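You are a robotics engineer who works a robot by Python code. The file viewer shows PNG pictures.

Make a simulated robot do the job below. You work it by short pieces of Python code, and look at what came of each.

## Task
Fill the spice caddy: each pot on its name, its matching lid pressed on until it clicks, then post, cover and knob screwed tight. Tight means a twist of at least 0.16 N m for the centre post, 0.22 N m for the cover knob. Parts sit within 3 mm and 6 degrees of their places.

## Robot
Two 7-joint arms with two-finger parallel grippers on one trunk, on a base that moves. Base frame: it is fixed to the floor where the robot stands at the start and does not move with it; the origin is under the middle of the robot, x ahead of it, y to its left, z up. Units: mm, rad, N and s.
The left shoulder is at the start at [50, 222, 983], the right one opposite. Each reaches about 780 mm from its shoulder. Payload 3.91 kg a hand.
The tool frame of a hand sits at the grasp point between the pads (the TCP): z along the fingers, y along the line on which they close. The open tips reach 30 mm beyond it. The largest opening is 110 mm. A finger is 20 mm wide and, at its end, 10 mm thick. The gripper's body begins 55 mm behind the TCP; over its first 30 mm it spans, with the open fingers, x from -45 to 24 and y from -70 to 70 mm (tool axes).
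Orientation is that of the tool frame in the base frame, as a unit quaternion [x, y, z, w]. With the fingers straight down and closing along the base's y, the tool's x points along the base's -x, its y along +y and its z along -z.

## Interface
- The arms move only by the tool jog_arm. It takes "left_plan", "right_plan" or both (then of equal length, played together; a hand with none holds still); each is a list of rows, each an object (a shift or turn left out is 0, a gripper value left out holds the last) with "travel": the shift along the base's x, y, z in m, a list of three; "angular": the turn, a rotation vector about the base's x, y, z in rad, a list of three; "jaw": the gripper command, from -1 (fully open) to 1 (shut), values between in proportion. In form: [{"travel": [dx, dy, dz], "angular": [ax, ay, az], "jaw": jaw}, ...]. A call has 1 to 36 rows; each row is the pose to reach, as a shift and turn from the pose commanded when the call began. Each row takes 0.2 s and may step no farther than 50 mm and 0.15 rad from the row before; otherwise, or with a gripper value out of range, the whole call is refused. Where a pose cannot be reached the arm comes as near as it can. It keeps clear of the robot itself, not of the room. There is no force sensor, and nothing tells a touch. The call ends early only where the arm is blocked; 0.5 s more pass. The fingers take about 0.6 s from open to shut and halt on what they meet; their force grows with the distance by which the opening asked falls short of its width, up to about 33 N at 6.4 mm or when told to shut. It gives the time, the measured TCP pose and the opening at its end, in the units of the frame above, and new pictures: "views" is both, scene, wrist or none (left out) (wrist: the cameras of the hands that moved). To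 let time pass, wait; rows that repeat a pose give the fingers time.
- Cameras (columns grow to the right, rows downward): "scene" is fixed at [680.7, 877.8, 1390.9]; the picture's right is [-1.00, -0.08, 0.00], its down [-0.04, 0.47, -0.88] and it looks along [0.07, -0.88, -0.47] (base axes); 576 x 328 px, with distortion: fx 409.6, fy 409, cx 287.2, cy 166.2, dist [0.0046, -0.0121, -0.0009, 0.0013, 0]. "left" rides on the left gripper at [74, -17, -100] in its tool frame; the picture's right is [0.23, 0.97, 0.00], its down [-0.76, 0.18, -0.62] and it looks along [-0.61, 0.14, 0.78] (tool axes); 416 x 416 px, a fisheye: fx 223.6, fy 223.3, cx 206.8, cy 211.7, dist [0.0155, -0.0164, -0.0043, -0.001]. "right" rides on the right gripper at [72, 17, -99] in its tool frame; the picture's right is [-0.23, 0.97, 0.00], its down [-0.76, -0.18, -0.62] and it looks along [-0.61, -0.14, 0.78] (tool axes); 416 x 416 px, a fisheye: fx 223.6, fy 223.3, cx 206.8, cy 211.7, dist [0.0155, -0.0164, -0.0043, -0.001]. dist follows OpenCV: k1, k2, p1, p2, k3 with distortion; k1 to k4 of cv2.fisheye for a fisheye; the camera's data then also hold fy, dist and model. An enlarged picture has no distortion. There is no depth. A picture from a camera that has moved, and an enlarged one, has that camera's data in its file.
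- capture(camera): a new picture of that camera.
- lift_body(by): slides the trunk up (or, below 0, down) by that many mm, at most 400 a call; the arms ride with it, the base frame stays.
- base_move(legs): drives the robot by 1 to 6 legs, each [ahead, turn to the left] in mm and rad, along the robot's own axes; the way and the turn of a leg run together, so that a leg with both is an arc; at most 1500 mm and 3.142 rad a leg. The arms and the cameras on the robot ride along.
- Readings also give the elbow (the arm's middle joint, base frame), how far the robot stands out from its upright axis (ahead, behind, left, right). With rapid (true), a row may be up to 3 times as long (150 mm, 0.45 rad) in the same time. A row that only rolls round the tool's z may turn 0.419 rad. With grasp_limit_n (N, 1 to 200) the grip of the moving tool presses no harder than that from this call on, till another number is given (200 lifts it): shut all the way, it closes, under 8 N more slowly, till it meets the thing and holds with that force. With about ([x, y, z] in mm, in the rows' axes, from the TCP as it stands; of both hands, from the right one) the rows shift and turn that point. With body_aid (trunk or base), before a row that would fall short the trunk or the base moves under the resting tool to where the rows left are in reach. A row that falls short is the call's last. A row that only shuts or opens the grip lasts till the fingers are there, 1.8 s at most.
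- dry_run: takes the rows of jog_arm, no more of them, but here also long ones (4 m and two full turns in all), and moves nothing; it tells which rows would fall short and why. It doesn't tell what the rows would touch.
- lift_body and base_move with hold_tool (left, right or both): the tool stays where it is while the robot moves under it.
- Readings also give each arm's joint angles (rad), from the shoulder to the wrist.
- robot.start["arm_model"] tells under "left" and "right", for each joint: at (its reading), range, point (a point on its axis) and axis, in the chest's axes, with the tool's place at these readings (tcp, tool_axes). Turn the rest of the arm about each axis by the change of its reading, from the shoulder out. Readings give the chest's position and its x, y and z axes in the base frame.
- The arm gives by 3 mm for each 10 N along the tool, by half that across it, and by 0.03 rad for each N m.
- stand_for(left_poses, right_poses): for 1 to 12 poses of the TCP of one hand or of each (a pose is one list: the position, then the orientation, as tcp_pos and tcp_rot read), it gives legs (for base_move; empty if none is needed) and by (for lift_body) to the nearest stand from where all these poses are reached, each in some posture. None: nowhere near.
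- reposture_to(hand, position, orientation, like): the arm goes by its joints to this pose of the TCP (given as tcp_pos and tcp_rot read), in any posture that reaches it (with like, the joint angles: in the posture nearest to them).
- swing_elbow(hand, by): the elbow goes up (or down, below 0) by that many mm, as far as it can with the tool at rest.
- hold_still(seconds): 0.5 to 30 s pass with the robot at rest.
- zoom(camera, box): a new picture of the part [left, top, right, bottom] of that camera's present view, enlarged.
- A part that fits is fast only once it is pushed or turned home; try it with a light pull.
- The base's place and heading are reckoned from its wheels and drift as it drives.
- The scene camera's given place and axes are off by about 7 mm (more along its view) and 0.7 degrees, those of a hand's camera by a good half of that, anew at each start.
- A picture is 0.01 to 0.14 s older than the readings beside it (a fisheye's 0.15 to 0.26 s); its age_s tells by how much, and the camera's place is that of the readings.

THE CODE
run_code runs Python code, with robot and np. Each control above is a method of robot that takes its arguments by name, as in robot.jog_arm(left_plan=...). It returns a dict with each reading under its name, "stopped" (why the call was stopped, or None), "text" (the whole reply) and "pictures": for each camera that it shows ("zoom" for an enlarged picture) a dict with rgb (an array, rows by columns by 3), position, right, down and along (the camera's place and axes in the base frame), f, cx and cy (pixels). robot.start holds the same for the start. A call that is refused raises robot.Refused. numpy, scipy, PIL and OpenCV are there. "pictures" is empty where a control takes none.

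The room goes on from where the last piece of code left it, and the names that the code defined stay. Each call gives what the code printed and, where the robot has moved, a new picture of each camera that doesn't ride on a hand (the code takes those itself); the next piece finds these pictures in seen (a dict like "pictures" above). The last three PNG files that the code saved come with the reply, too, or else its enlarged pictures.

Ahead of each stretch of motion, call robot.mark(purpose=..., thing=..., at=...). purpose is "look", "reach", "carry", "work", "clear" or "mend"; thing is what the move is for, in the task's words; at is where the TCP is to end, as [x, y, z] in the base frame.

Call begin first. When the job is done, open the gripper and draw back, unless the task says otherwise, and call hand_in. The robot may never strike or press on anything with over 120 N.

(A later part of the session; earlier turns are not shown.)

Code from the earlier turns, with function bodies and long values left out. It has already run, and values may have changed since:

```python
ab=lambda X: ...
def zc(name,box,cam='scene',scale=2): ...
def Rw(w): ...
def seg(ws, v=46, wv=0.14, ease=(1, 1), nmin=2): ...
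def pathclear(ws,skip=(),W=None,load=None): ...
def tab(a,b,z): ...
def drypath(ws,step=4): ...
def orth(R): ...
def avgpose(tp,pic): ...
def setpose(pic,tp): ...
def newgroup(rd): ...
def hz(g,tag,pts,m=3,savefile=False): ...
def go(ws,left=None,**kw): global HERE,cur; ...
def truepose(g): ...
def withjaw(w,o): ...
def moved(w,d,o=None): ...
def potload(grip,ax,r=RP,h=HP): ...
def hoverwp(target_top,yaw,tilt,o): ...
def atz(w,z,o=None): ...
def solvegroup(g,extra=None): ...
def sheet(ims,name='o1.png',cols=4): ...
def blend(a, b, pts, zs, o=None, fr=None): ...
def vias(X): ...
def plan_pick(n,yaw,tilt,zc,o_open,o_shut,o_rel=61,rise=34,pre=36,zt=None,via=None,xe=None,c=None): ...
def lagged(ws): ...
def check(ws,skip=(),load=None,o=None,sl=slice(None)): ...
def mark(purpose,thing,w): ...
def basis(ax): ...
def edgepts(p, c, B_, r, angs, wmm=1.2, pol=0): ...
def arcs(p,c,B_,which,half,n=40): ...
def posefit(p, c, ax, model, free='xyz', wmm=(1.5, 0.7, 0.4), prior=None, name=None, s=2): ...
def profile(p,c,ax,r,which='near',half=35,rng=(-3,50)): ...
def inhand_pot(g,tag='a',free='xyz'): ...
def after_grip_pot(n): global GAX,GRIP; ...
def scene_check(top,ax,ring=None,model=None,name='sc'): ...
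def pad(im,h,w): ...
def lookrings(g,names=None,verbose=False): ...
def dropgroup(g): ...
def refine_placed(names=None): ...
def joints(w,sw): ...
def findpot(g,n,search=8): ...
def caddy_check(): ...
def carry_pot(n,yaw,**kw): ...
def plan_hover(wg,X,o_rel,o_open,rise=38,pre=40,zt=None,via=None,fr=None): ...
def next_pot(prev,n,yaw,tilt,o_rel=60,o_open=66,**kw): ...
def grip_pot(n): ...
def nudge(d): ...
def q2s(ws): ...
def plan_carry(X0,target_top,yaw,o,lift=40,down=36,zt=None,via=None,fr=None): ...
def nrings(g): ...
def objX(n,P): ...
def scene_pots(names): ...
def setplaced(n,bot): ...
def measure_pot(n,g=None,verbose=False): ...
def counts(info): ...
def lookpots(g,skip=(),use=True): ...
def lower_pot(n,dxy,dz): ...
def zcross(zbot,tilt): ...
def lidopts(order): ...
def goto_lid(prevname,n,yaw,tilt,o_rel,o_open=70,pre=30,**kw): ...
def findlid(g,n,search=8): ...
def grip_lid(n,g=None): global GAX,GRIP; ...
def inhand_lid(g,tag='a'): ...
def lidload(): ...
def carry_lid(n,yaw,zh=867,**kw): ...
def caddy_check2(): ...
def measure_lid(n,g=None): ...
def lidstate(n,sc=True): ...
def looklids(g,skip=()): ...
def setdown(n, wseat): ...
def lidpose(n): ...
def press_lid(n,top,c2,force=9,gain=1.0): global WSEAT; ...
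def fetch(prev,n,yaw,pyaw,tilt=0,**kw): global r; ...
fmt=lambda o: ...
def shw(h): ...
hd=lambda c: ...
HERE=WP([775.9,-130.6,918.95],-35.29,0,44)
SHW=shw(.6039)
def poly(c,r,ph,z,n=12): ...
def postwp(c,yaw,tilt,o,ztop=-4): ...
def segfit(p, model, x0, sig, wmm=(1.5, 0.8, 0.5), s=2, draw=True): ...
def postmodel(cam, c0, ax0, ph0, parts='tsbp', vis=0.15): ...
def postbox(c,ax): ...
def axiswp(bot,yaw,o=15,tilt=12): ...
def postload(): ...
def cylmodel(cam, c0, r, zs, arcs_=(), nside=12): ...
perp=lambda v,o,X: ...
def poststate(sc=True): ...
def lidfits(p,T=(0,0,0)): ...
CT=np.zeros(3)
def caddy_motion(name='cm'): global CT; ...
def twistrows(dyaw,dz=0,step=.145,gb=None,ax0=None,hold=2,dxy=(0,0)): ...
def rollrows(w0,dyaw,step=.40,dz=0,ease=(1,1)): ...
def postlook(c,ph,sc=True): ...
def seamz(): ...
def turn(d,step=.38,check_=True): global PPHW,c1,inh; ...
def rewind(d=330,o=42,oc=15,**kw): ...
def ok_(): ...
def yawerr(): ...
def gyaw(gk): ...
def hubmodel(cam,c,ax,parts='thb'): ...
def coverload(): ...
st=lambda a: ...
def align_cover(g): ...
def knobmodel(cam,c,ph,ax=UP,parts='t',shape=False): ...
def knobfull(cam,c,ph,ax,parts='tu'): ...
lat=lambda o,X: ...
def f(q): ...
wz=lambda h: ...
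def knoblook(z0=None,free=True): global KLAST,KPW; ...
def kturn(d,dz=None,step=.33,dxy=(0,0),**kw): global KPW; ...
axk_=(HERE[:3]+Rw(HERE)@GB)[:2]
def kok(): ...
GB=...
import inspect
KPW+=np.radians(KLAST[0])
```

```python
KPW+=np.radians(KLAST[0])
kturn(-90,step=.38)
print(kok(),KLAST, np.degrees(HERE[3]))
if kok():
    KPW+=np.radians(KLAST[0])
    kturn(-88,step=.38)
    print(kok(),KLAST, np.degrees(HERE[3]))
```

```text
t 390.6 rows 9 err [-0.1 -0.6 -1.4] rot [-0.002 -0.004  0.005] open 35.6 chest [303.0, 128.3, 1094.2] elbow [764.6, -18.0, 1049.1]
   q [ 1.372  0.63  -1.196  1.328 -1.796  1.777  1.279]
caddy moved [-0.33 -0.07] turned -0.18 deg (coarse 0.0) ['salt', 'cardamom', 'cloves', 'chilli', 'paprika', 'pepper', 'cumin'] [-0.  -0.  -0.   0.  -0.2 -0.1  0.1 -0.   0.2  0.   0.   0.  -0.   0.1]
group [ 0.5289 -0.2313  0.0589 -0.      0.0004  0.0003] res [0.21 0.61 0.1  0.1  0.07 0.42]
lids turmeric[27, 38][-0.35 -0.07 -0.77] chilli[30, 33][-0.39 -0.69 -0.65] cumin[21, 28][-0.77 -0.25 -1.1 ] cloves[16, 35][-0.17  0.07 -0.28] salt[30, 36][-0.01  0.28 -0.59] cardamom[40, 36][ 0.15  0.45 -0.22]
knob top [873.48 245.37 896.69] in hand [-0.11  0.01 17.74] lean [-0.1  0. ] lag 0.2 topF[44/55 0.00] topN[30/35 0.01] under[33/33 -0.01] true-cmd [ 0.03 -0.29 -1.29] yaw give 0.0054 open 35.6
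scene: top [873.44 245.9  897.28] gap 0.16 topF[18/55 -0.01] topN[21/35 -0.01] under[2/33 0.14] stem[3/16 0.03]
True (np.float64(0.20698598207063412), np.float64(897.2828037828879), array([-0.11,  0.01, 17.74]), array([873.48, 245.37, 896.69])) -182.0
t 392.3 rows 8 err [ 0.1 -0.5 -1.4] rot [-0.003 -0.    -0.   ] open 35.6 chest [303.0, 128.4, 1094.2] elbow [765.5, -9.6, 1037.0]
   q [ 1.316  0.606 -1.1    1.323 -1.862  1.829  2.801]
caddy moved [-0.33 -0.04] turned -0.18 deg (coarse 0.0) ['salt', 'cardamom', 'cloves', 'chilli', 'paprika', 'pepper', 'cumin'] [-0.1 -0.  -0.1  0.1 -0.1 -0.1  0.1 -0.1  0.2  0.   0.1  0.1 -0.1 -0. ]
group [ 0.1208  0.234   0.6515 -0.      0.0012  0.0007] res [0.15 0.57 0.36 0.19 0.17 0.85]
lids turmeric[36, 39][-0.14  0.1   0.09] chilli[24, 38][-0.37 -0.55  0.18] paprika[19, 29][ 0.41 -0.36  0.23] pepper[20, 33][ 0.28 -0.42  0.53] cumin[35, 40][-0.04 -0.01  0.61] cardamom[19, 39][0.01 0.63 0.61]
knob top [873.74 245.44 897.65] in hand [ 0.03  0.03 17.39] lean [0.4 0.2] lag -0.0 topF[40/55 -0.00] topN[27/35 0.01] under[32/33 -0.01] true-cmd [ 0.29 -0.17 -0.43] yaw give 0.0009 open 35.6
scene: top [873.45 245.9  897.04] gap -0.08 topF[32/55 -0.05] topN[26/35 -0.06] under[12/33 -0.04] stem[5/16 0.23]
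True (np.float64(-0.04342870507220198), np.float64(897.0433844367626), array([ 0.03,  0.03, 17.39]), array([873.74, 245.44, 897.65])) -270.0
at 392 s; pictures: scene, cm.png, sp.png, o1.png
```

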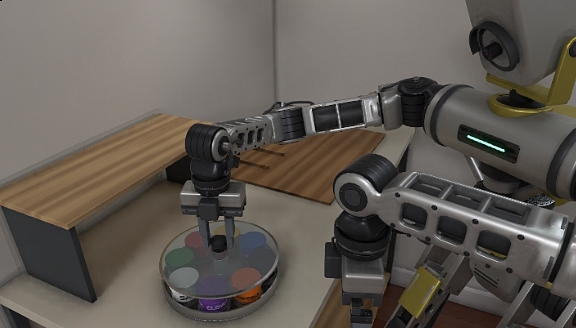

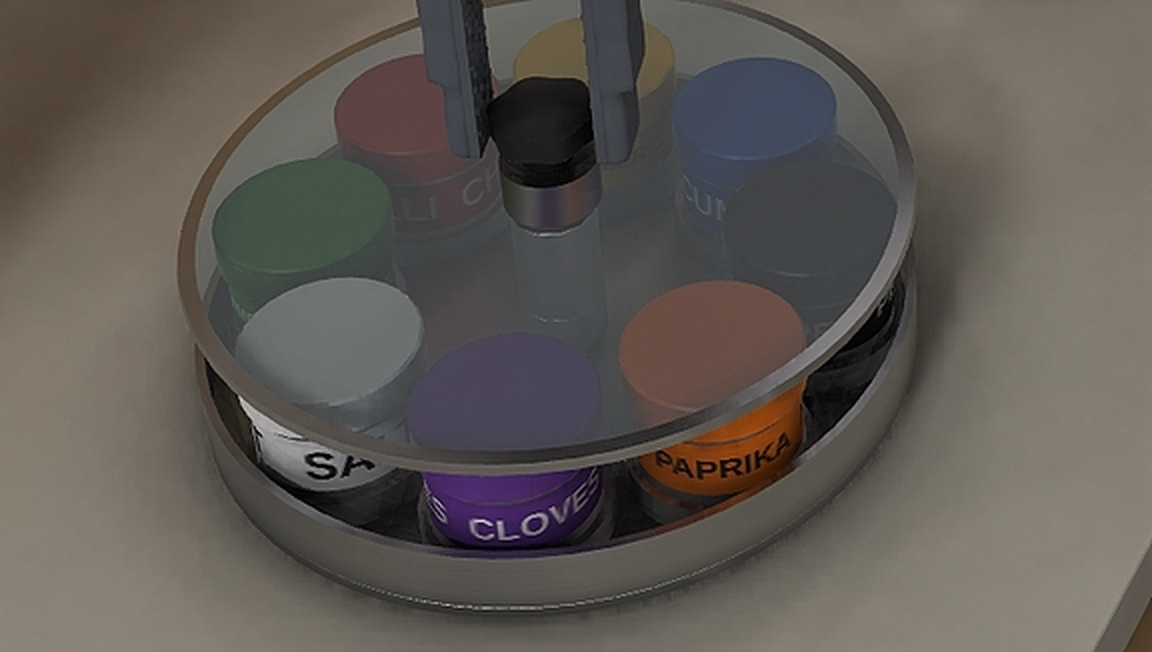

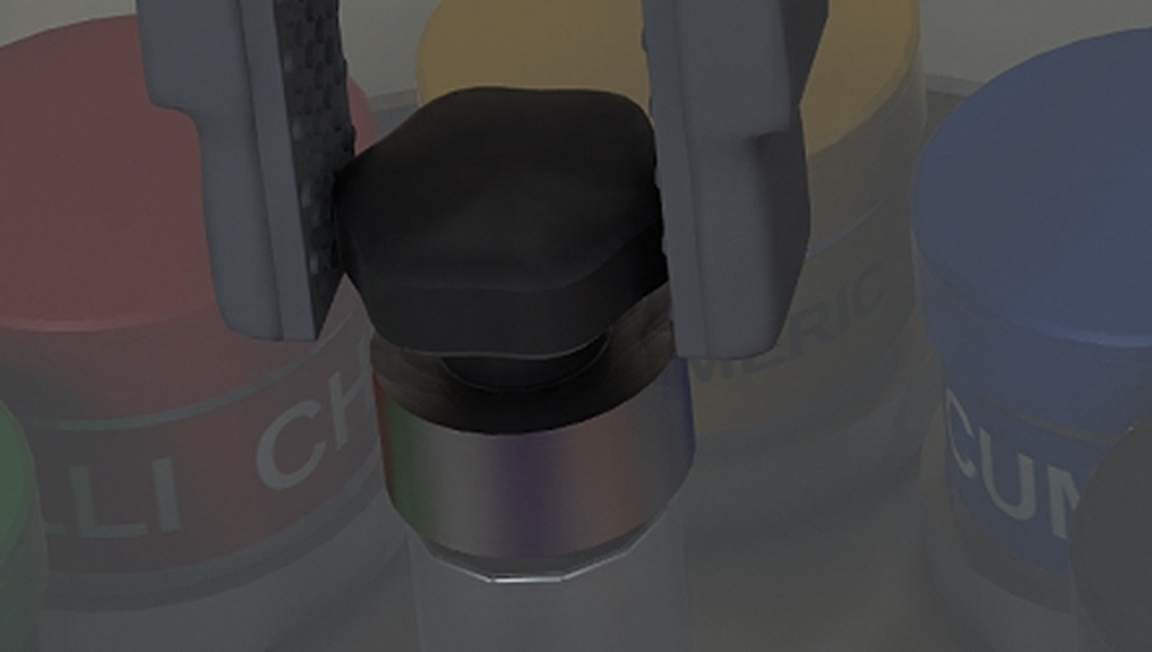

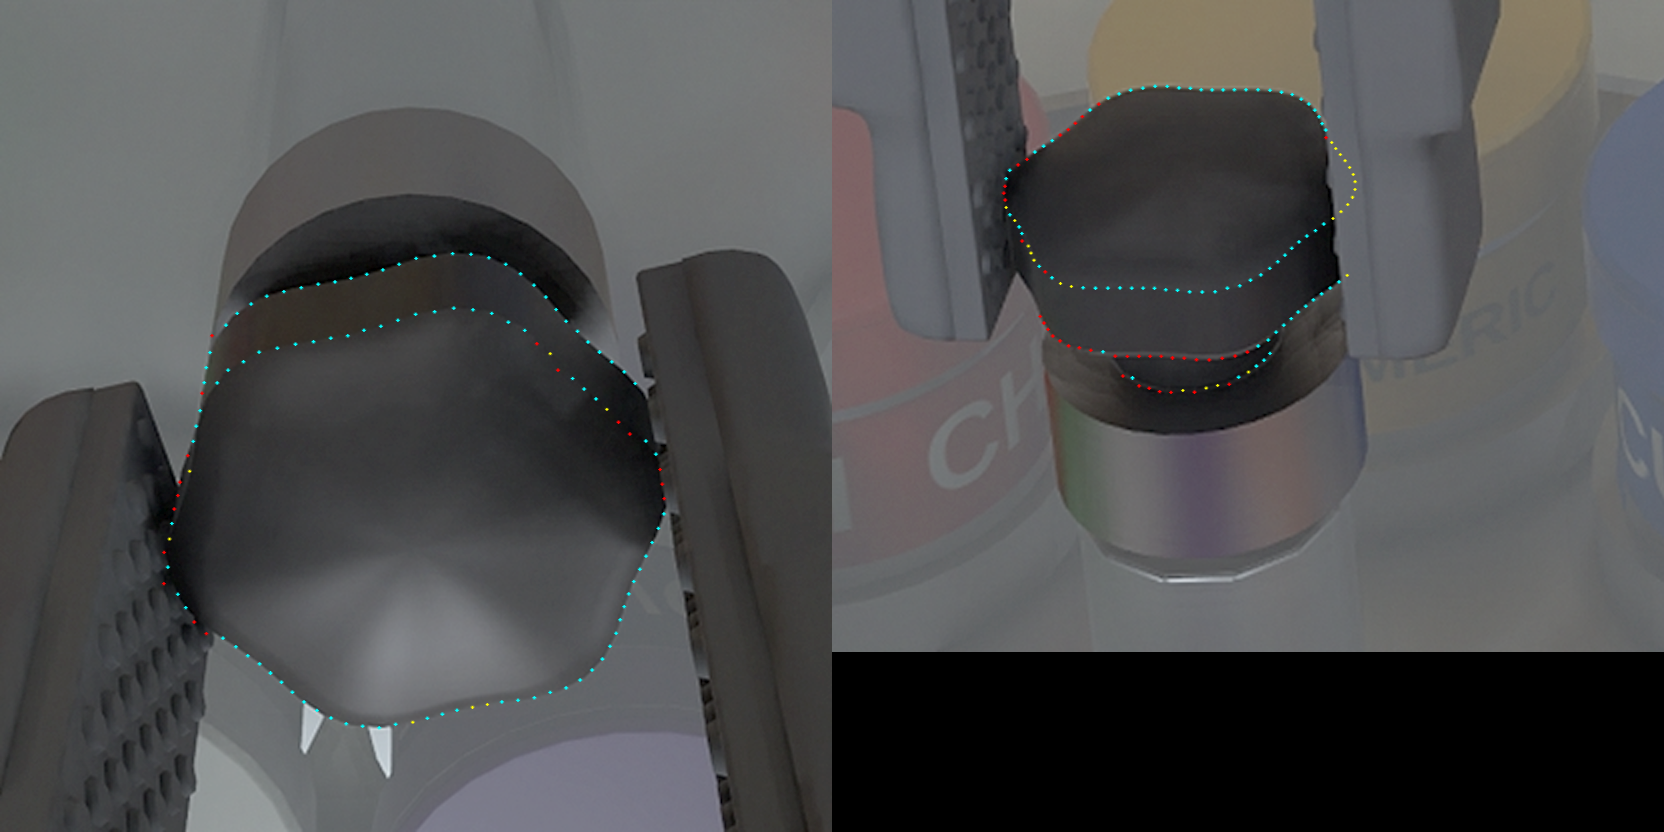

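```python
KPW+=np.radians(KLAST[0])
rewind(300,o=48,oc=20)
kturn(-100,step=.38)
print(kok(),KLAST, np.degrees(HERE[3]))
if kok():
    KPW+=np.radians(KLAST[0])
    kturn(-40,step=.3)
    print(kok(),KLAST, np.degrees(HERE[3]))
```

```text
t 392.9 rows 1 err [ 0.1 -0.5 -1.4] rot [-0.003 -0.    -0.   ] open 47.6 chest [303.0, 128.4, 1094.2] elbow [765.5, -9.6, 1037.0]
   q [ 1.316  0.606 -1.1    1.323 -1.862  1.829  2.803]
t 396.3 rows 14 err [ 0.9 -0.6 -0.3] rot [0.003 0.005 0.007] open 47.6 chest [303.0, 128.4, 1094.2] elbow [767.2, -23.1, 1070.8]
   q [ 1.463  0.654 -1.353  1.326 -1.689  1.696 -2.414]
t 397.6 rows 1 err [ 0.7 -0.2 -0.2] rot [0.003 0.003 0.007] open 35.8 chest [302.9, 128.4, 1094.2] elbow [767.2, -23.1, 1070.8]
   q [ 1.463  0.654 -1.351  1.326 -1.689  1.695 -2.414]
t 399.5 rows 9 err [ 0.7 -0.1 -0.1] rot [0.001 0.002 0.002] open 35.6 chest [303.0, 128.4, 1094.2] elbow [767.4, -19.1, 1062.4]
   q [ 1.426  0.646 -1.29   1.325 -1.728  1.726 -0.668]
caddy moved [-0.35 -0.07] turned -0.15 deg (coarse 0.0) ['salt', 'cardamom', 'cloves', 'chilli', 'paprika', 'cumin'] [-0.   0.  -0.1  0.1 -0.  -0.1  0.1 -0.1  0.1  0.  -0.1  0. ]
group [-0.5418  0.2826  0.0763  0.0004 -0.0001 -0.0001] res [0.33 0.69 0.09 0.37 0.2  0.36]
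lids turmeric[26, 21][-0.28 -0.28 -0.36] paprika[29, 27][ 0.39 -0.53 -0.26] pepper[16, 32][-0.03 -0.18 -0.29] cumin[18, 23][-0.53 -0.68 -0.57] cloves[29, 29][-0.21  0.22  0.09] salt[33, 36][-0.05  0.2  -0.01] cardamom[25, 33][0.23 0.3  0.02]
knob top [873.58 245.15 896.76] in hand [-0.19 -0.06 17.67] lean [-0.1 -0.1] lag -0.1 topF[46/55 -0.00] topN[31/35 0.00] under[29/33 0.00] true-cmd [ 0.12 -0.4  -0.76] yaw give 0.0011 open 35.6
scene: top [873.4  245.9  896.77] gap -0.36 topF[42/55 -0.07] topN[29/35 -0.07] under[11/33 -0.06] stem[8/16 -0.02]
True (np.float64(-0.13582064568047514), np.float64(896.7694571491976), array([-0.19, -0.06, 17.67]), array([873.58, 245.15, 896.76])) -69.99999999999999
t 401.0 rows 7 err [ 0.6 -0.3 -2.3] rot [ 0.006 -0.001  0.004] open 34.7 chest [303.0, 128.4, 1094.2] elbow [764.6, -19.0, 1058.0]
   q [ 1.407  0.642 -1.262  1.326 -1.749  1.738  0.03 ]
caddy moved [-0.32 -0.07] turned -0.18 deg (coarse 0.0) ['salt', 'cardamom', 'cloves', 'chilli', 'paprika', 'pepper', 'cumin'] [-0.  -0.  -0.   0.1 -0.1 -0.1  0.1 -0.   0.2  0.  -0.   0.1 -0.1  0. ]
group [-0.1666  0.273   1.2829  0.0002  0.0006 -0.0004] res [0.3  0.41 0.71 0.2  0.15 0.36 0.34]
lids turmeric[20, 23][-0.15 -0.47 -0.96] chilli[24, 39][-0.18 -0.76 -0.51] paprika[29, 31][ 0.41 -0.54 -0.23] pepper[21, 28][-0.92 -0.69 -1.24] cumin[19, 25][-0.06  0.1   0.19] cloves[34, 22][-0.08  0.33  0.2 ] salt[38, 31][0.03 0.35 0.36]
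knob top [873.7  245.21 896.86] in hand [-0.63  0.03 17.26] lean [-0.1 -0. ] lag 16.0 topF[52/55 0.00] topN[21/35 0.01] under[32/33 0.00] true-cmd [ 0.39 -0.01 -0.96] yaw give 0.0025 open 34.7
scene: top [873.2  245.9  896.69] gap -0.43 topF[32/55 -0.01] topN[18/35 -0.06] under[8/33 0.26] stem[4/16 0.04]
False (np.float64(15.987720896769595), np.float64(896.6910016467502), array([-0.63,  0.03, 17.26]), array([873.7 , 245.21, 896.86])) -109.99999999999997
at 401 s; pictures: scene, cm.png, sp.png, o1.png
```

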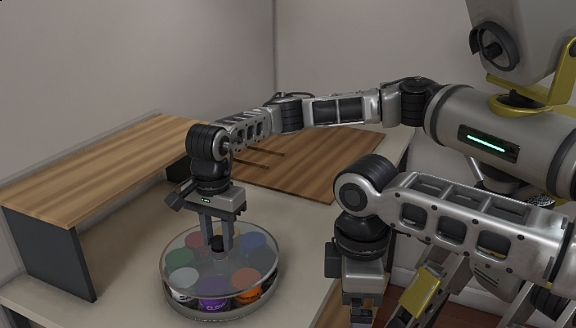

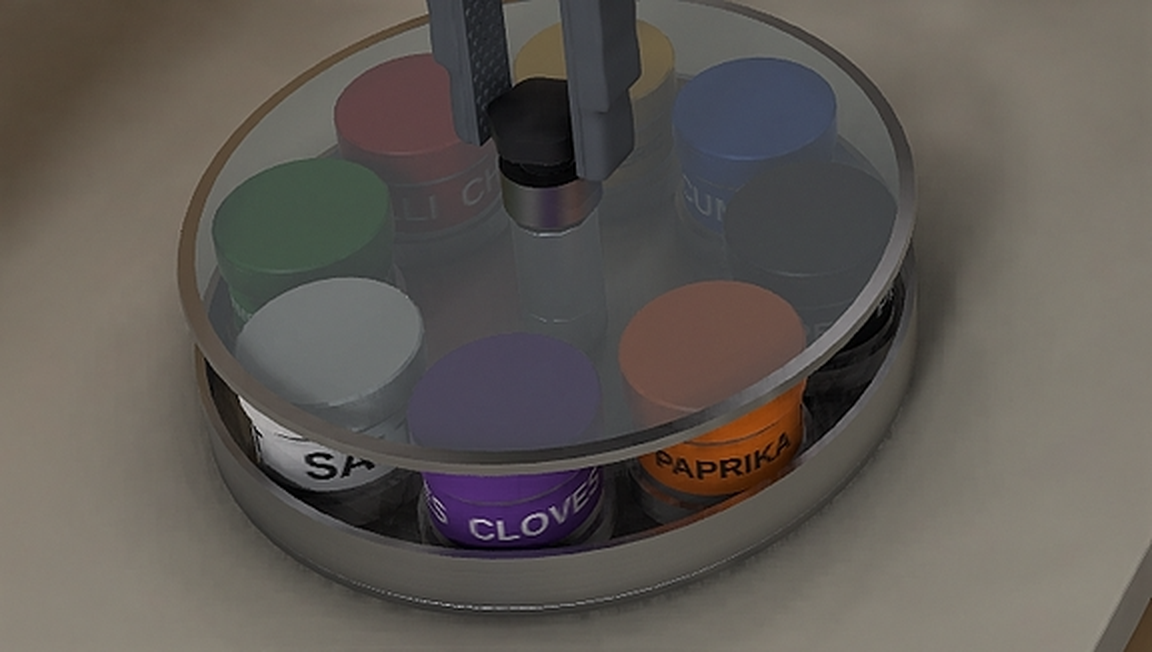

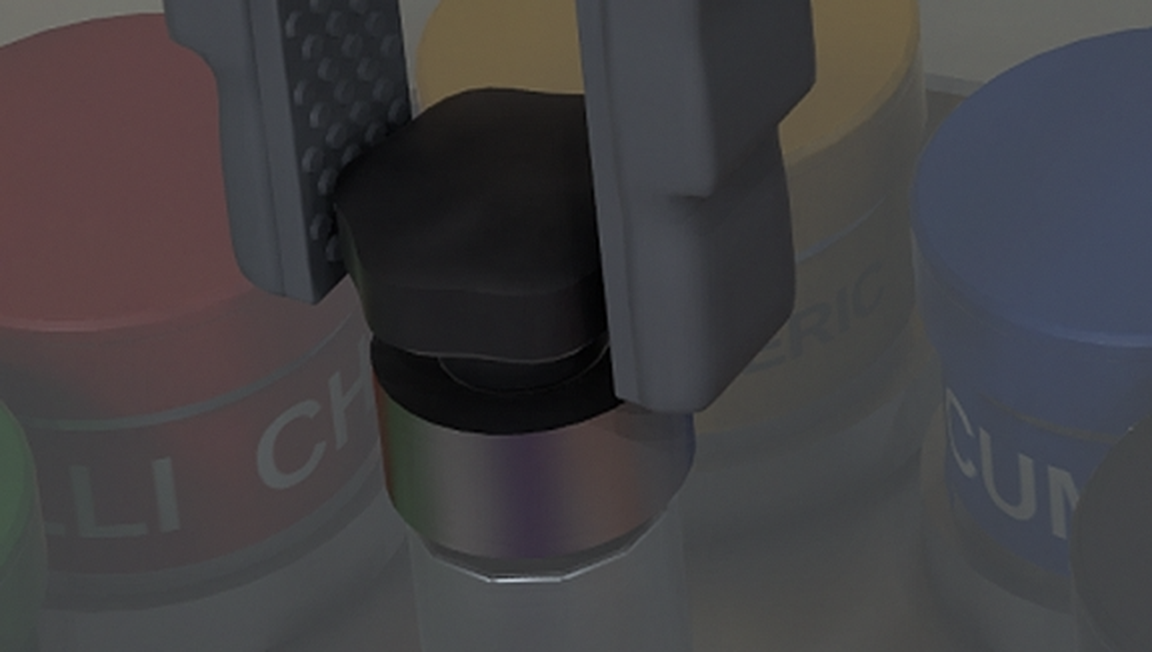

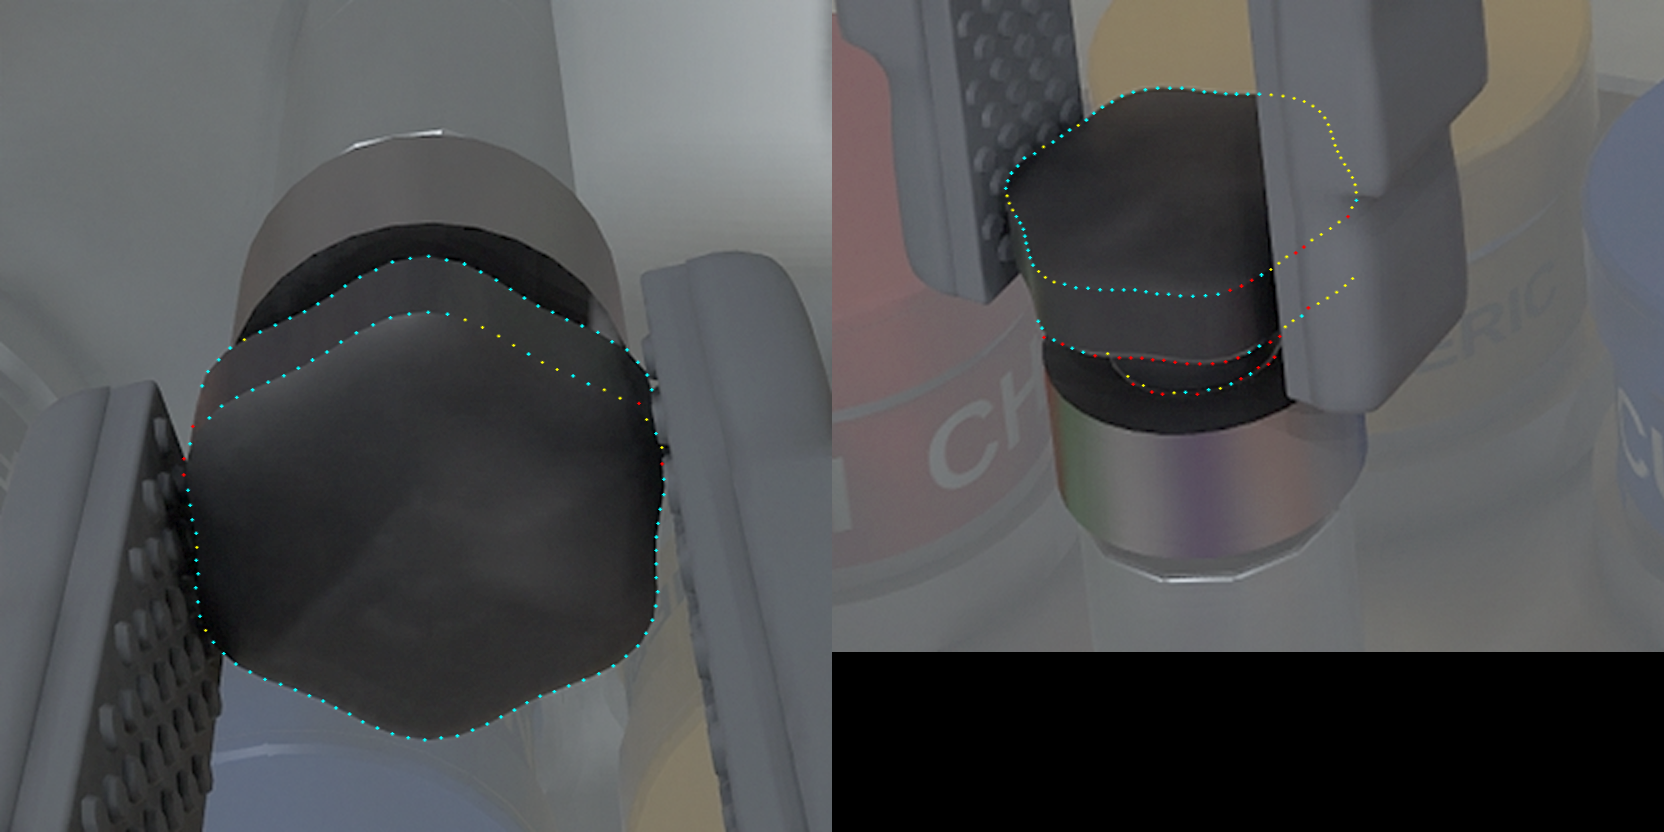

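```python
KPW+=np.radians(KLAST[0])
print('yawerr before',yawerr())
KFREE=HERE.copy()
w=moved(HERE,[0,0,-4.5]); ws=[HERE.copy(),moved(HERE,[0,0,-2]),w]+rollrows(w,-20,step=.09)
go(ws+[ws[-1]]*2,grasp_limit_n=22)
KPW+=np.radians(-20)
print('yawerr',yawerr())
caddy_motion();knoblook(KLAST[1])
print(KLAST)
```

```text
yawerr before 0.003654251986535804
t 403.1 rows 10 err [ 0.7 -0.4  2.1] rot [ 0.004 -0.005  0.014] open 34.2 chest [302.3, 128.1, 1094.2] elbow [768.5, -17.1, 1058.3]
   q [ 1.398  0.639 -1.246  1.326 -1.763  1.744  0.363]
yawerr 0.014367527825325618
caddy moved [-0.32 -0.05] turned -0.17 deg (coarse 0.0) ['salt', 'cardamom', 'cloves', 'chilli', 'paprika', 'cumin'] [-0.1 -0.  -0.   0.1 -0.  -0.1  0.1 -0.   0.2  0.  -0.1  0.1]
group [0.2788 0.2229 0.9573 0.001  0.0008 0.0005] res [0.26 0.59 0.62 0.25 0.48]
lids turmeric[17, 26][-0.19  0.24  0.16] chilli[28, 38][-0.4  -0.81 -0.38] paprika[31, 34][ 0.5  -0.48 -0.01] cumin[22, 18][-0.48 -0.32 -0.04] salt[30, 34][0.09 0.23 0.31] cardamom[26, 24][0.11 0.57 0.28]
knob top [873.65 245.21 896.73] in hand [-0.69  0.01 17.36] lean [0.  0.1] lag 1.1 topF[49/55 -0.00] topN[22/35 -0.00] under[30/33 0.01] true-cmd [ 0.52 -0.04  3.51] yaw give 0.0151 open 34.2
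scene: top [873.23 245.9  896.69] gap -0.44 topF[24/55 -0.00] topN[15/35 -0.08] under[7/33 0.17] stem[3/16 0.19]
(np.float64(1.0605227227632028), np.float64(896.6860240955492), array([-0.69,  0.01, 17.36]), array([873.65, 245.21, 896.73]))
at 403 s; pictures: scene, cm.png, sp.png, o1.png
```

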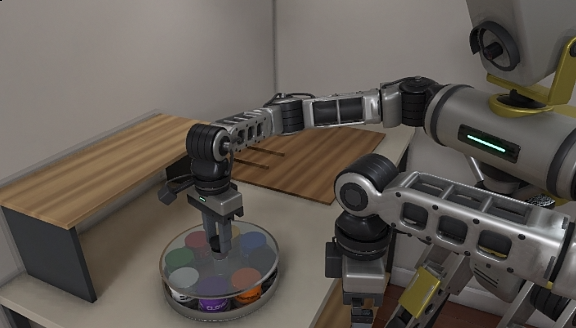

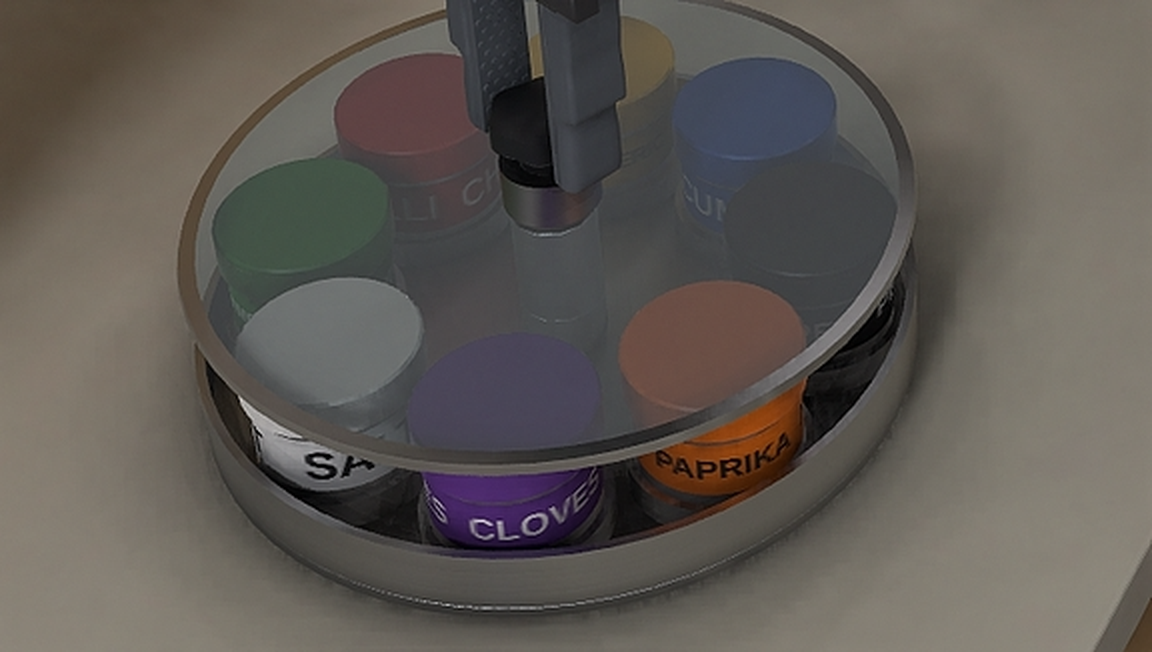

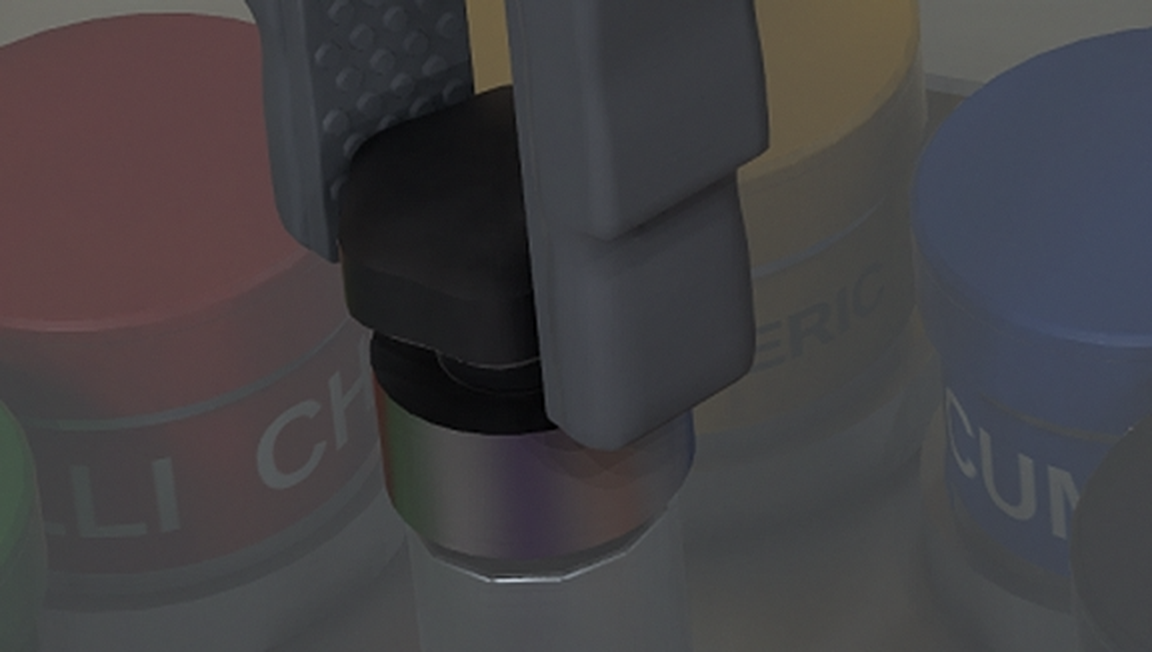

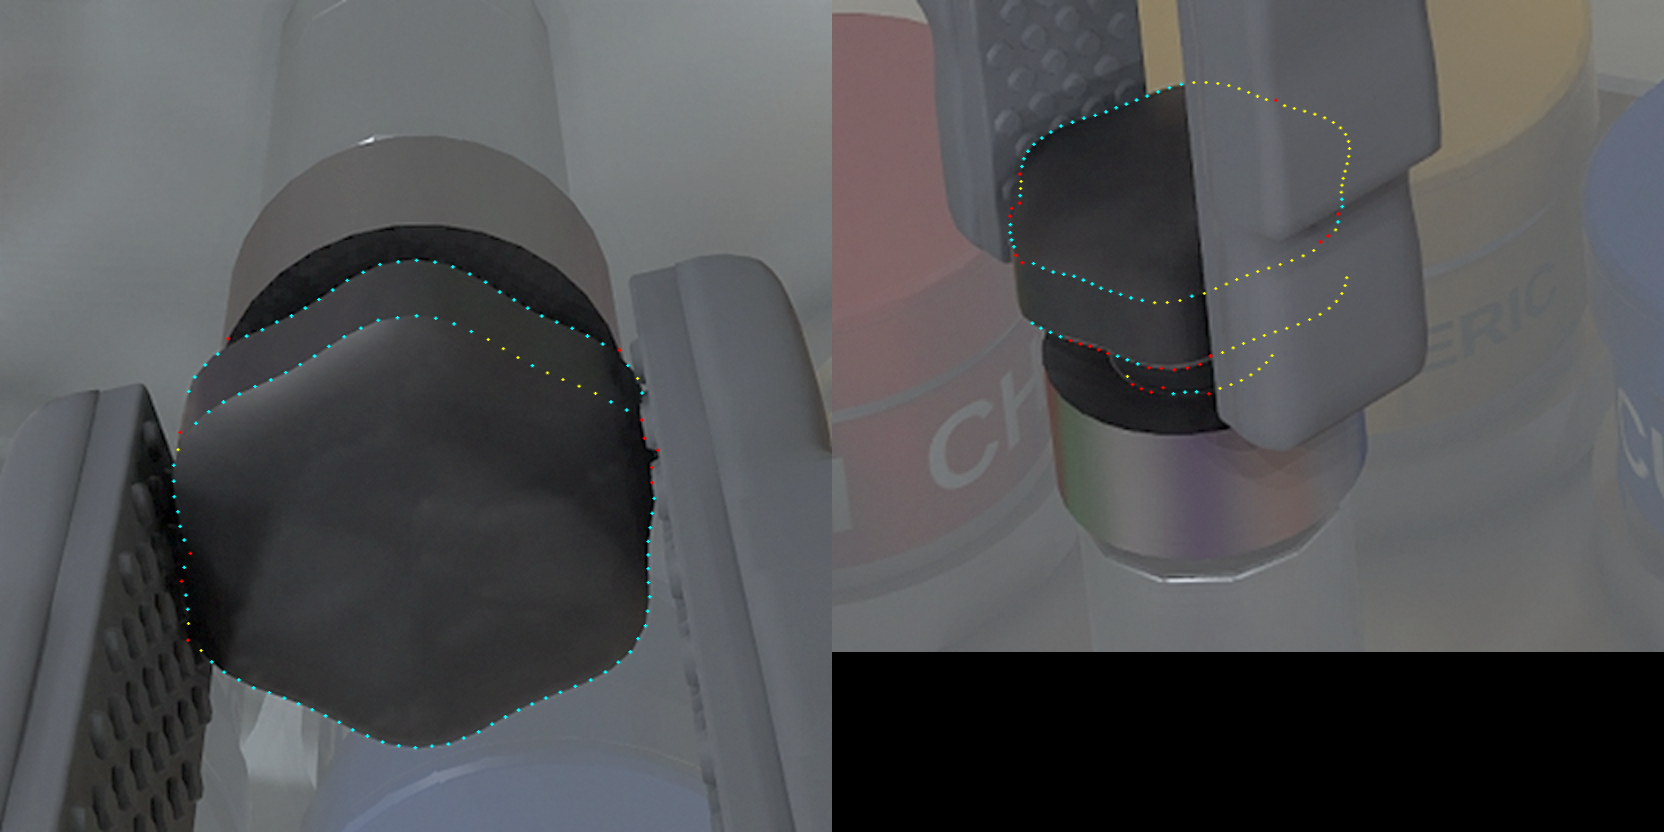

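```python
KPW+=np.radians(KLAST[0])
ws=rollrows(HERE,-12,step=.08)
go(ws+[ws[-1]]*2)
KPW+=np.radians(-12)
print('yawerr',yawerr())
caddy_motion();knoblook(KLAST[1])
print(KLAST)
```

```text
t 404.4 rows 6 err [ 0.7 -0.4  2. ] rot [ 0.001 -0.004  0.016] open 34.2 chest [302.3, 128.1, 1094.2] elbow [765.3, -18.6, 1054.0]
   q [ 1.393  0.637 -1.237  1.326 -1.77   1.749  0.571]
yawerr 0.015692889386188062
caddy moved [-0.32 -0.06] turned -0.18 deg (coarse 0.0) ['salt', 'cardamom', 'cloves', 'chilli', 'paprika', 'cumin'] [-0.   0.  -0.   0.1 -0.  -0.1  0.1 -0.   0.1  0.  -0.1  0. ]
group [0.0917 0.3183 0.5853 0.0013 0.0012 0.0011] res [0.22 0.73 0.69 0.15 0.17 0.43]
lids turmeric[28, 31][-0.42 -0.28 -0.47] chilli[29, 39][-0.53 -0.88 -0.43] paprika[26, 36][ 0.35 -0.41 -0.44] cloves[18, 30][0.05 0.12 0.15] salt[26, 37][ 0.06  0.18 -0.16] cardamom[31, 24][ 0.09  0.46 -0.08]
knob top [873.6  245.24 896.59] in hand [-0.61  0.04 17.14] lean [-0.  0.] lag 0.3 topF[49/55 0.00] topN[23/35 -0.00] under[30/33 0.00] true-cmd [ 0.48 -0.11  3.15] yaw give 0.0169 open 34.2
scene: top [873.23 245.9  896.62] gap -0.51 topF[21/55 0.00] topN[15/35 0.01] under[10/33 0.00] stem[0/16 0.28]
(np.float64(0.27948897594073685), np.float64(896.6196806947893), array([-0.61,  0.04, 17.14]), array([873.6 , 245.24, 896.59]))
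at 404 s; pictures: scene, cm.png, sp.png, o1.png
```

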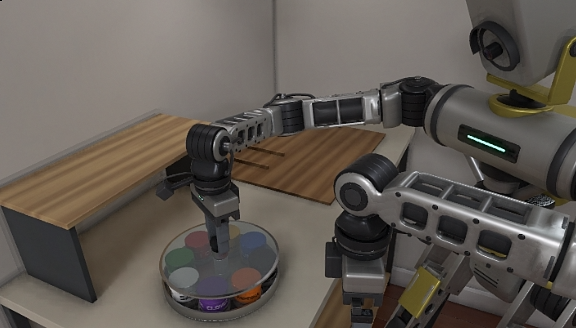

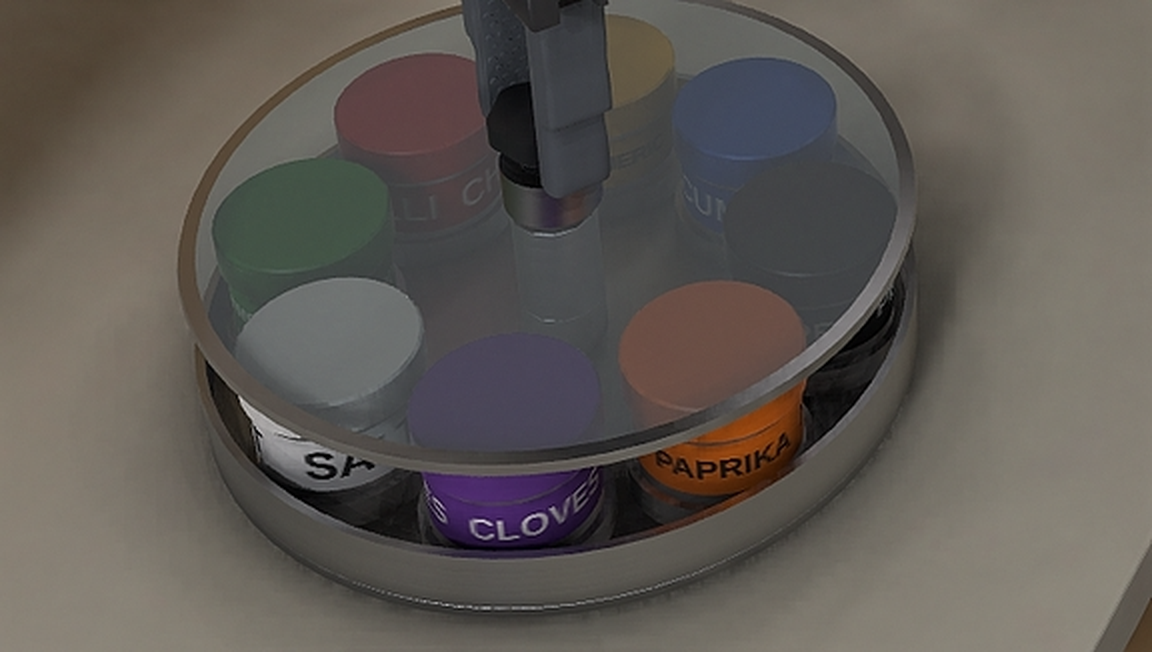

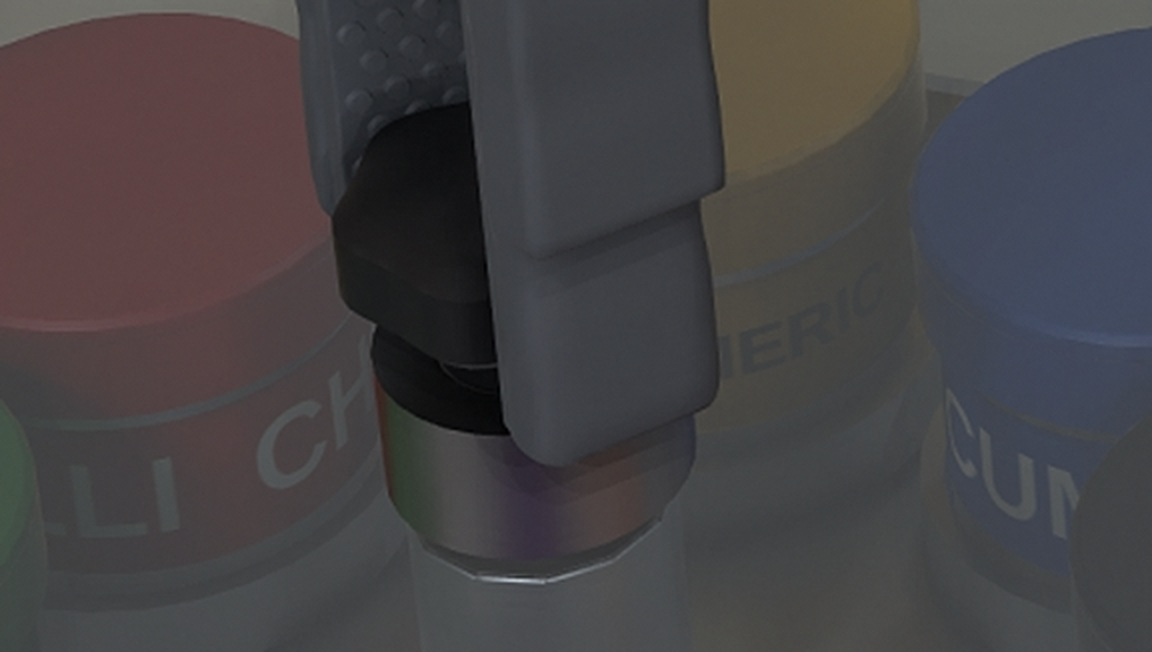

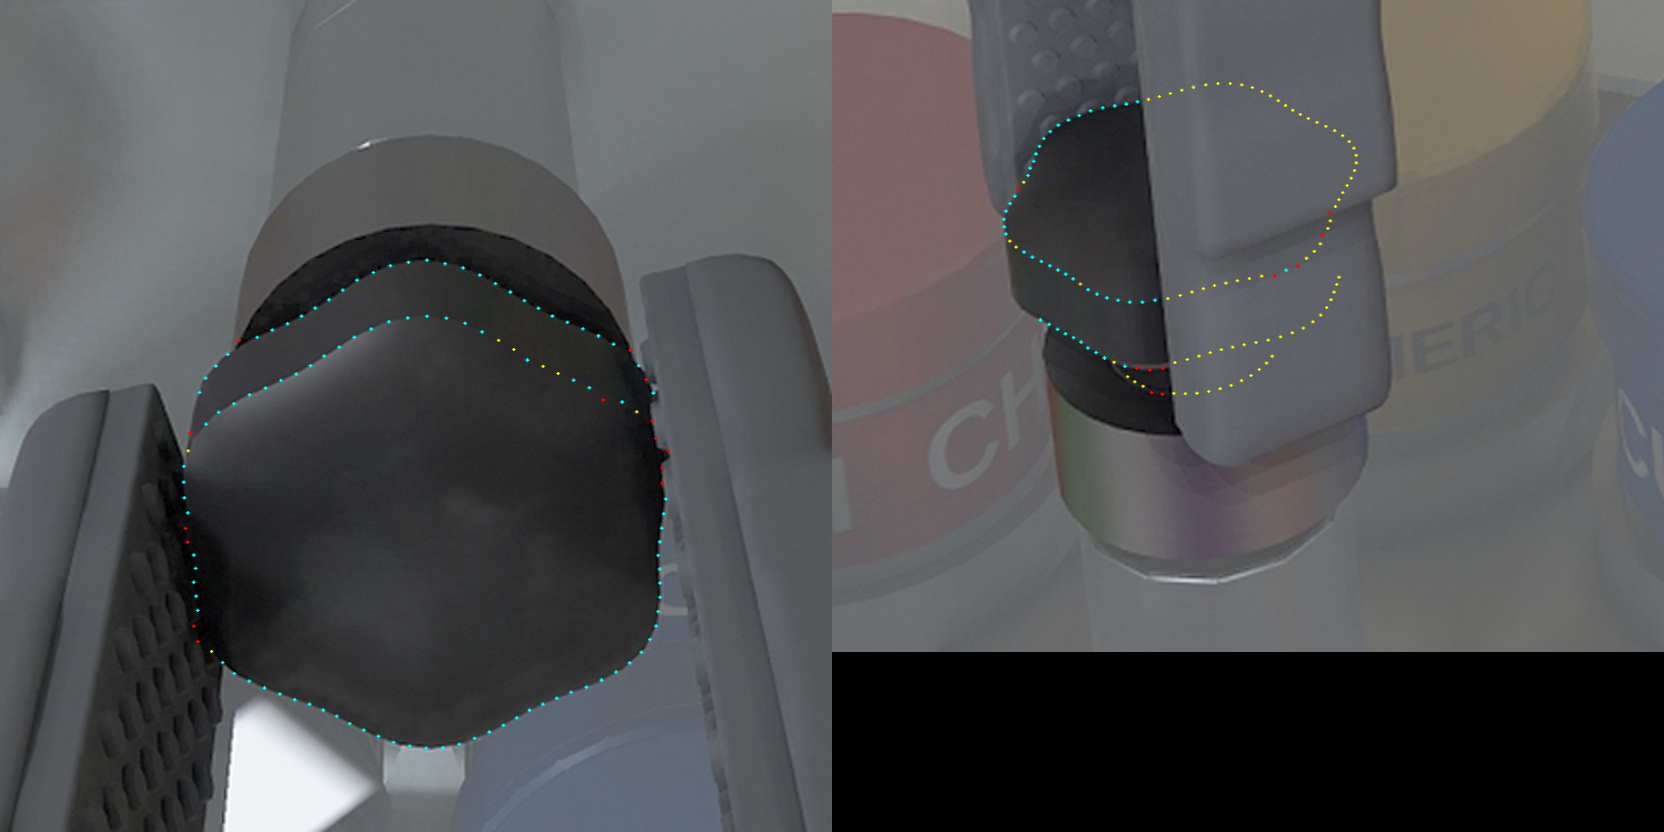

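```python
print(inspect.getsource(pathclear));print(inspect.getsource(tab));print(ab(HERE[:2]) if callable(ab) else ab)
w0=moved(HERE,[0,0,4.5],o=60)
up=moved(w0,[0,0,45],o=100)
end=w0.copy();end[:2]=tab(700,250)[:2];end[2]=1000;end[5]=110
mid=up+(end-up)*.25;mid[2]=985;mid[5]=110
ws=[w0]+seg([w0,up,mid,end])
print(np.round(np.array(ws),1))
check(ws,skip=('knob','cover','post'))
```

```text
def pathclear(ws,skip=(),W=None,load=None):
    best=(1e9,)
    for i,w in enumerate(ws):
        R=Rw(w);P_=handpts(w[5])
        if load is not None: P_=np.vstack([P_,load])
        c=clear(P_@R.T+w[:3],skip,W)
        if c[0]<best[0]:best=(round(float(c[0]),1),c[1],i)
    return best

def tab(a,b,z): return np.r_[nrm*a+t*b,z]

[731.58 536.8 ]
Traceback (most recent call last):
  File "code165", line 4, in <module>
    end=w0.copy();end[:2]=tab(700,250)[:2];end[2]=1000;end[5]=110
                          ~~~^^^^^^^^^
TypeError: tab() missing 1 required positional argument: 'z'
at 404 s; pictures: none, as the robot has not moved
```

```python
print('left hand ab',ab(np.array([626,454.])),'shoulder ab',ab(np.array(SHW[:2])),'robot',ab(np.array([303.5,128.8])))
w0=moved(HERE,[0,0,4.5],o=60)
up=moved(w0,[0,0,45],o=100)
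end=w0.copy();end[:3]=tab(650,360,1000);end[5]=110
mid=up+(end-up)*.3;mid[2]=988;mid[5]=110
ws=[w0]+seg([w0,up,mid,end])
print(np.round(np.array(ws),1))
check(ws,skip=('knob','cover','post'))
```

```text
left hand ab [426.7  644.92] shoulder ab [449.42 140.75] robot [238.94 227.18]
[[ 873.5  245.7  915.1   -2.5    0.    60. ]
 [ 873.5  245.7  930.9   -2.5    0.    75.5]
 [ 873.5  245.7  960.6   -2.5    0.   100.2]
 [ 850.8  223.3  981.5   -2.5    0.   108.5]
 [ 823.4  196.1  990.    -2.5    0.   110. ]
 [ 795.4  168.5  995.2   -2.5    0.   110. ]
 [ 767.4  140.8  998.6   -2.5    0.   110. ]
 [ 746.3  119.9  999.8   -2.5    0.   110. ]
 [ 735.   108.8 1000.    -2.5    0.   110. ]]
rows 9 clear (14.4, 'hub', 0) reach 313..490
every row is in reach
at 404 s; pictures: scene
```

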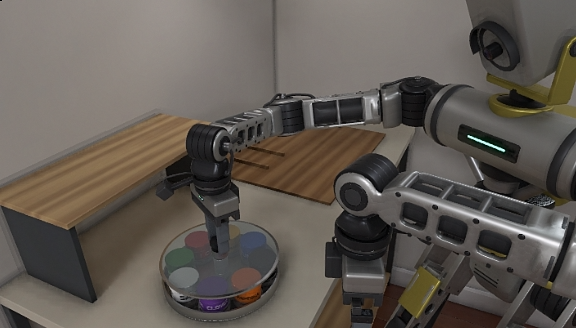

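```python
mark('clear','cover knob',end)
go([w0])
print('yawerr after release',yawerr())
go(ws[1:],grasp_limit_n=200)
caddy_motion()
zc('sp',[200,226,244,270])
zc('fin',[150,205,298,328])
```

```text
t 405.2 rows 1 err [-0.2 -0.4 -1.3] rot [ 0.003 -0.003  0.005] open 60.0 chest [303.0, 128.4, 1094.2] elbow [767.0, -22.9, 1054.0]
   q [ 1.393  0.639 -1.236  1.333 -1.768  1.752  0.586]
yawerr after release 0.004934868017236789
t 407.2 rows 8 err [ 0.3 -0.5 -1.9] rot [ 0.003 -0.008  0.007] open 108.7 chest [302.2, 127.6, 1094.5] elbow [731.6, -168.9, 1110.1]
   q [ 1.655  1.171 -1.307  2.162 -1.356  1.829  0.958]
caddy moved [-0.37 -0.08] turned -0.16 deg (coarse 0.5) ['salt', 'cardamom', 'cloves', 'chilli', 'paprika', 'pepper', 'cumin', 'turmeric'] [-0.1 -0.  -0.1  0.   0.1 -0.1  0.1  0.   0.1 -0.   0.1 -0.1  0.  -0.  -0.3  0.4]
at 407 s; pictures: scene, cm.png, sp.png, fin.png
```

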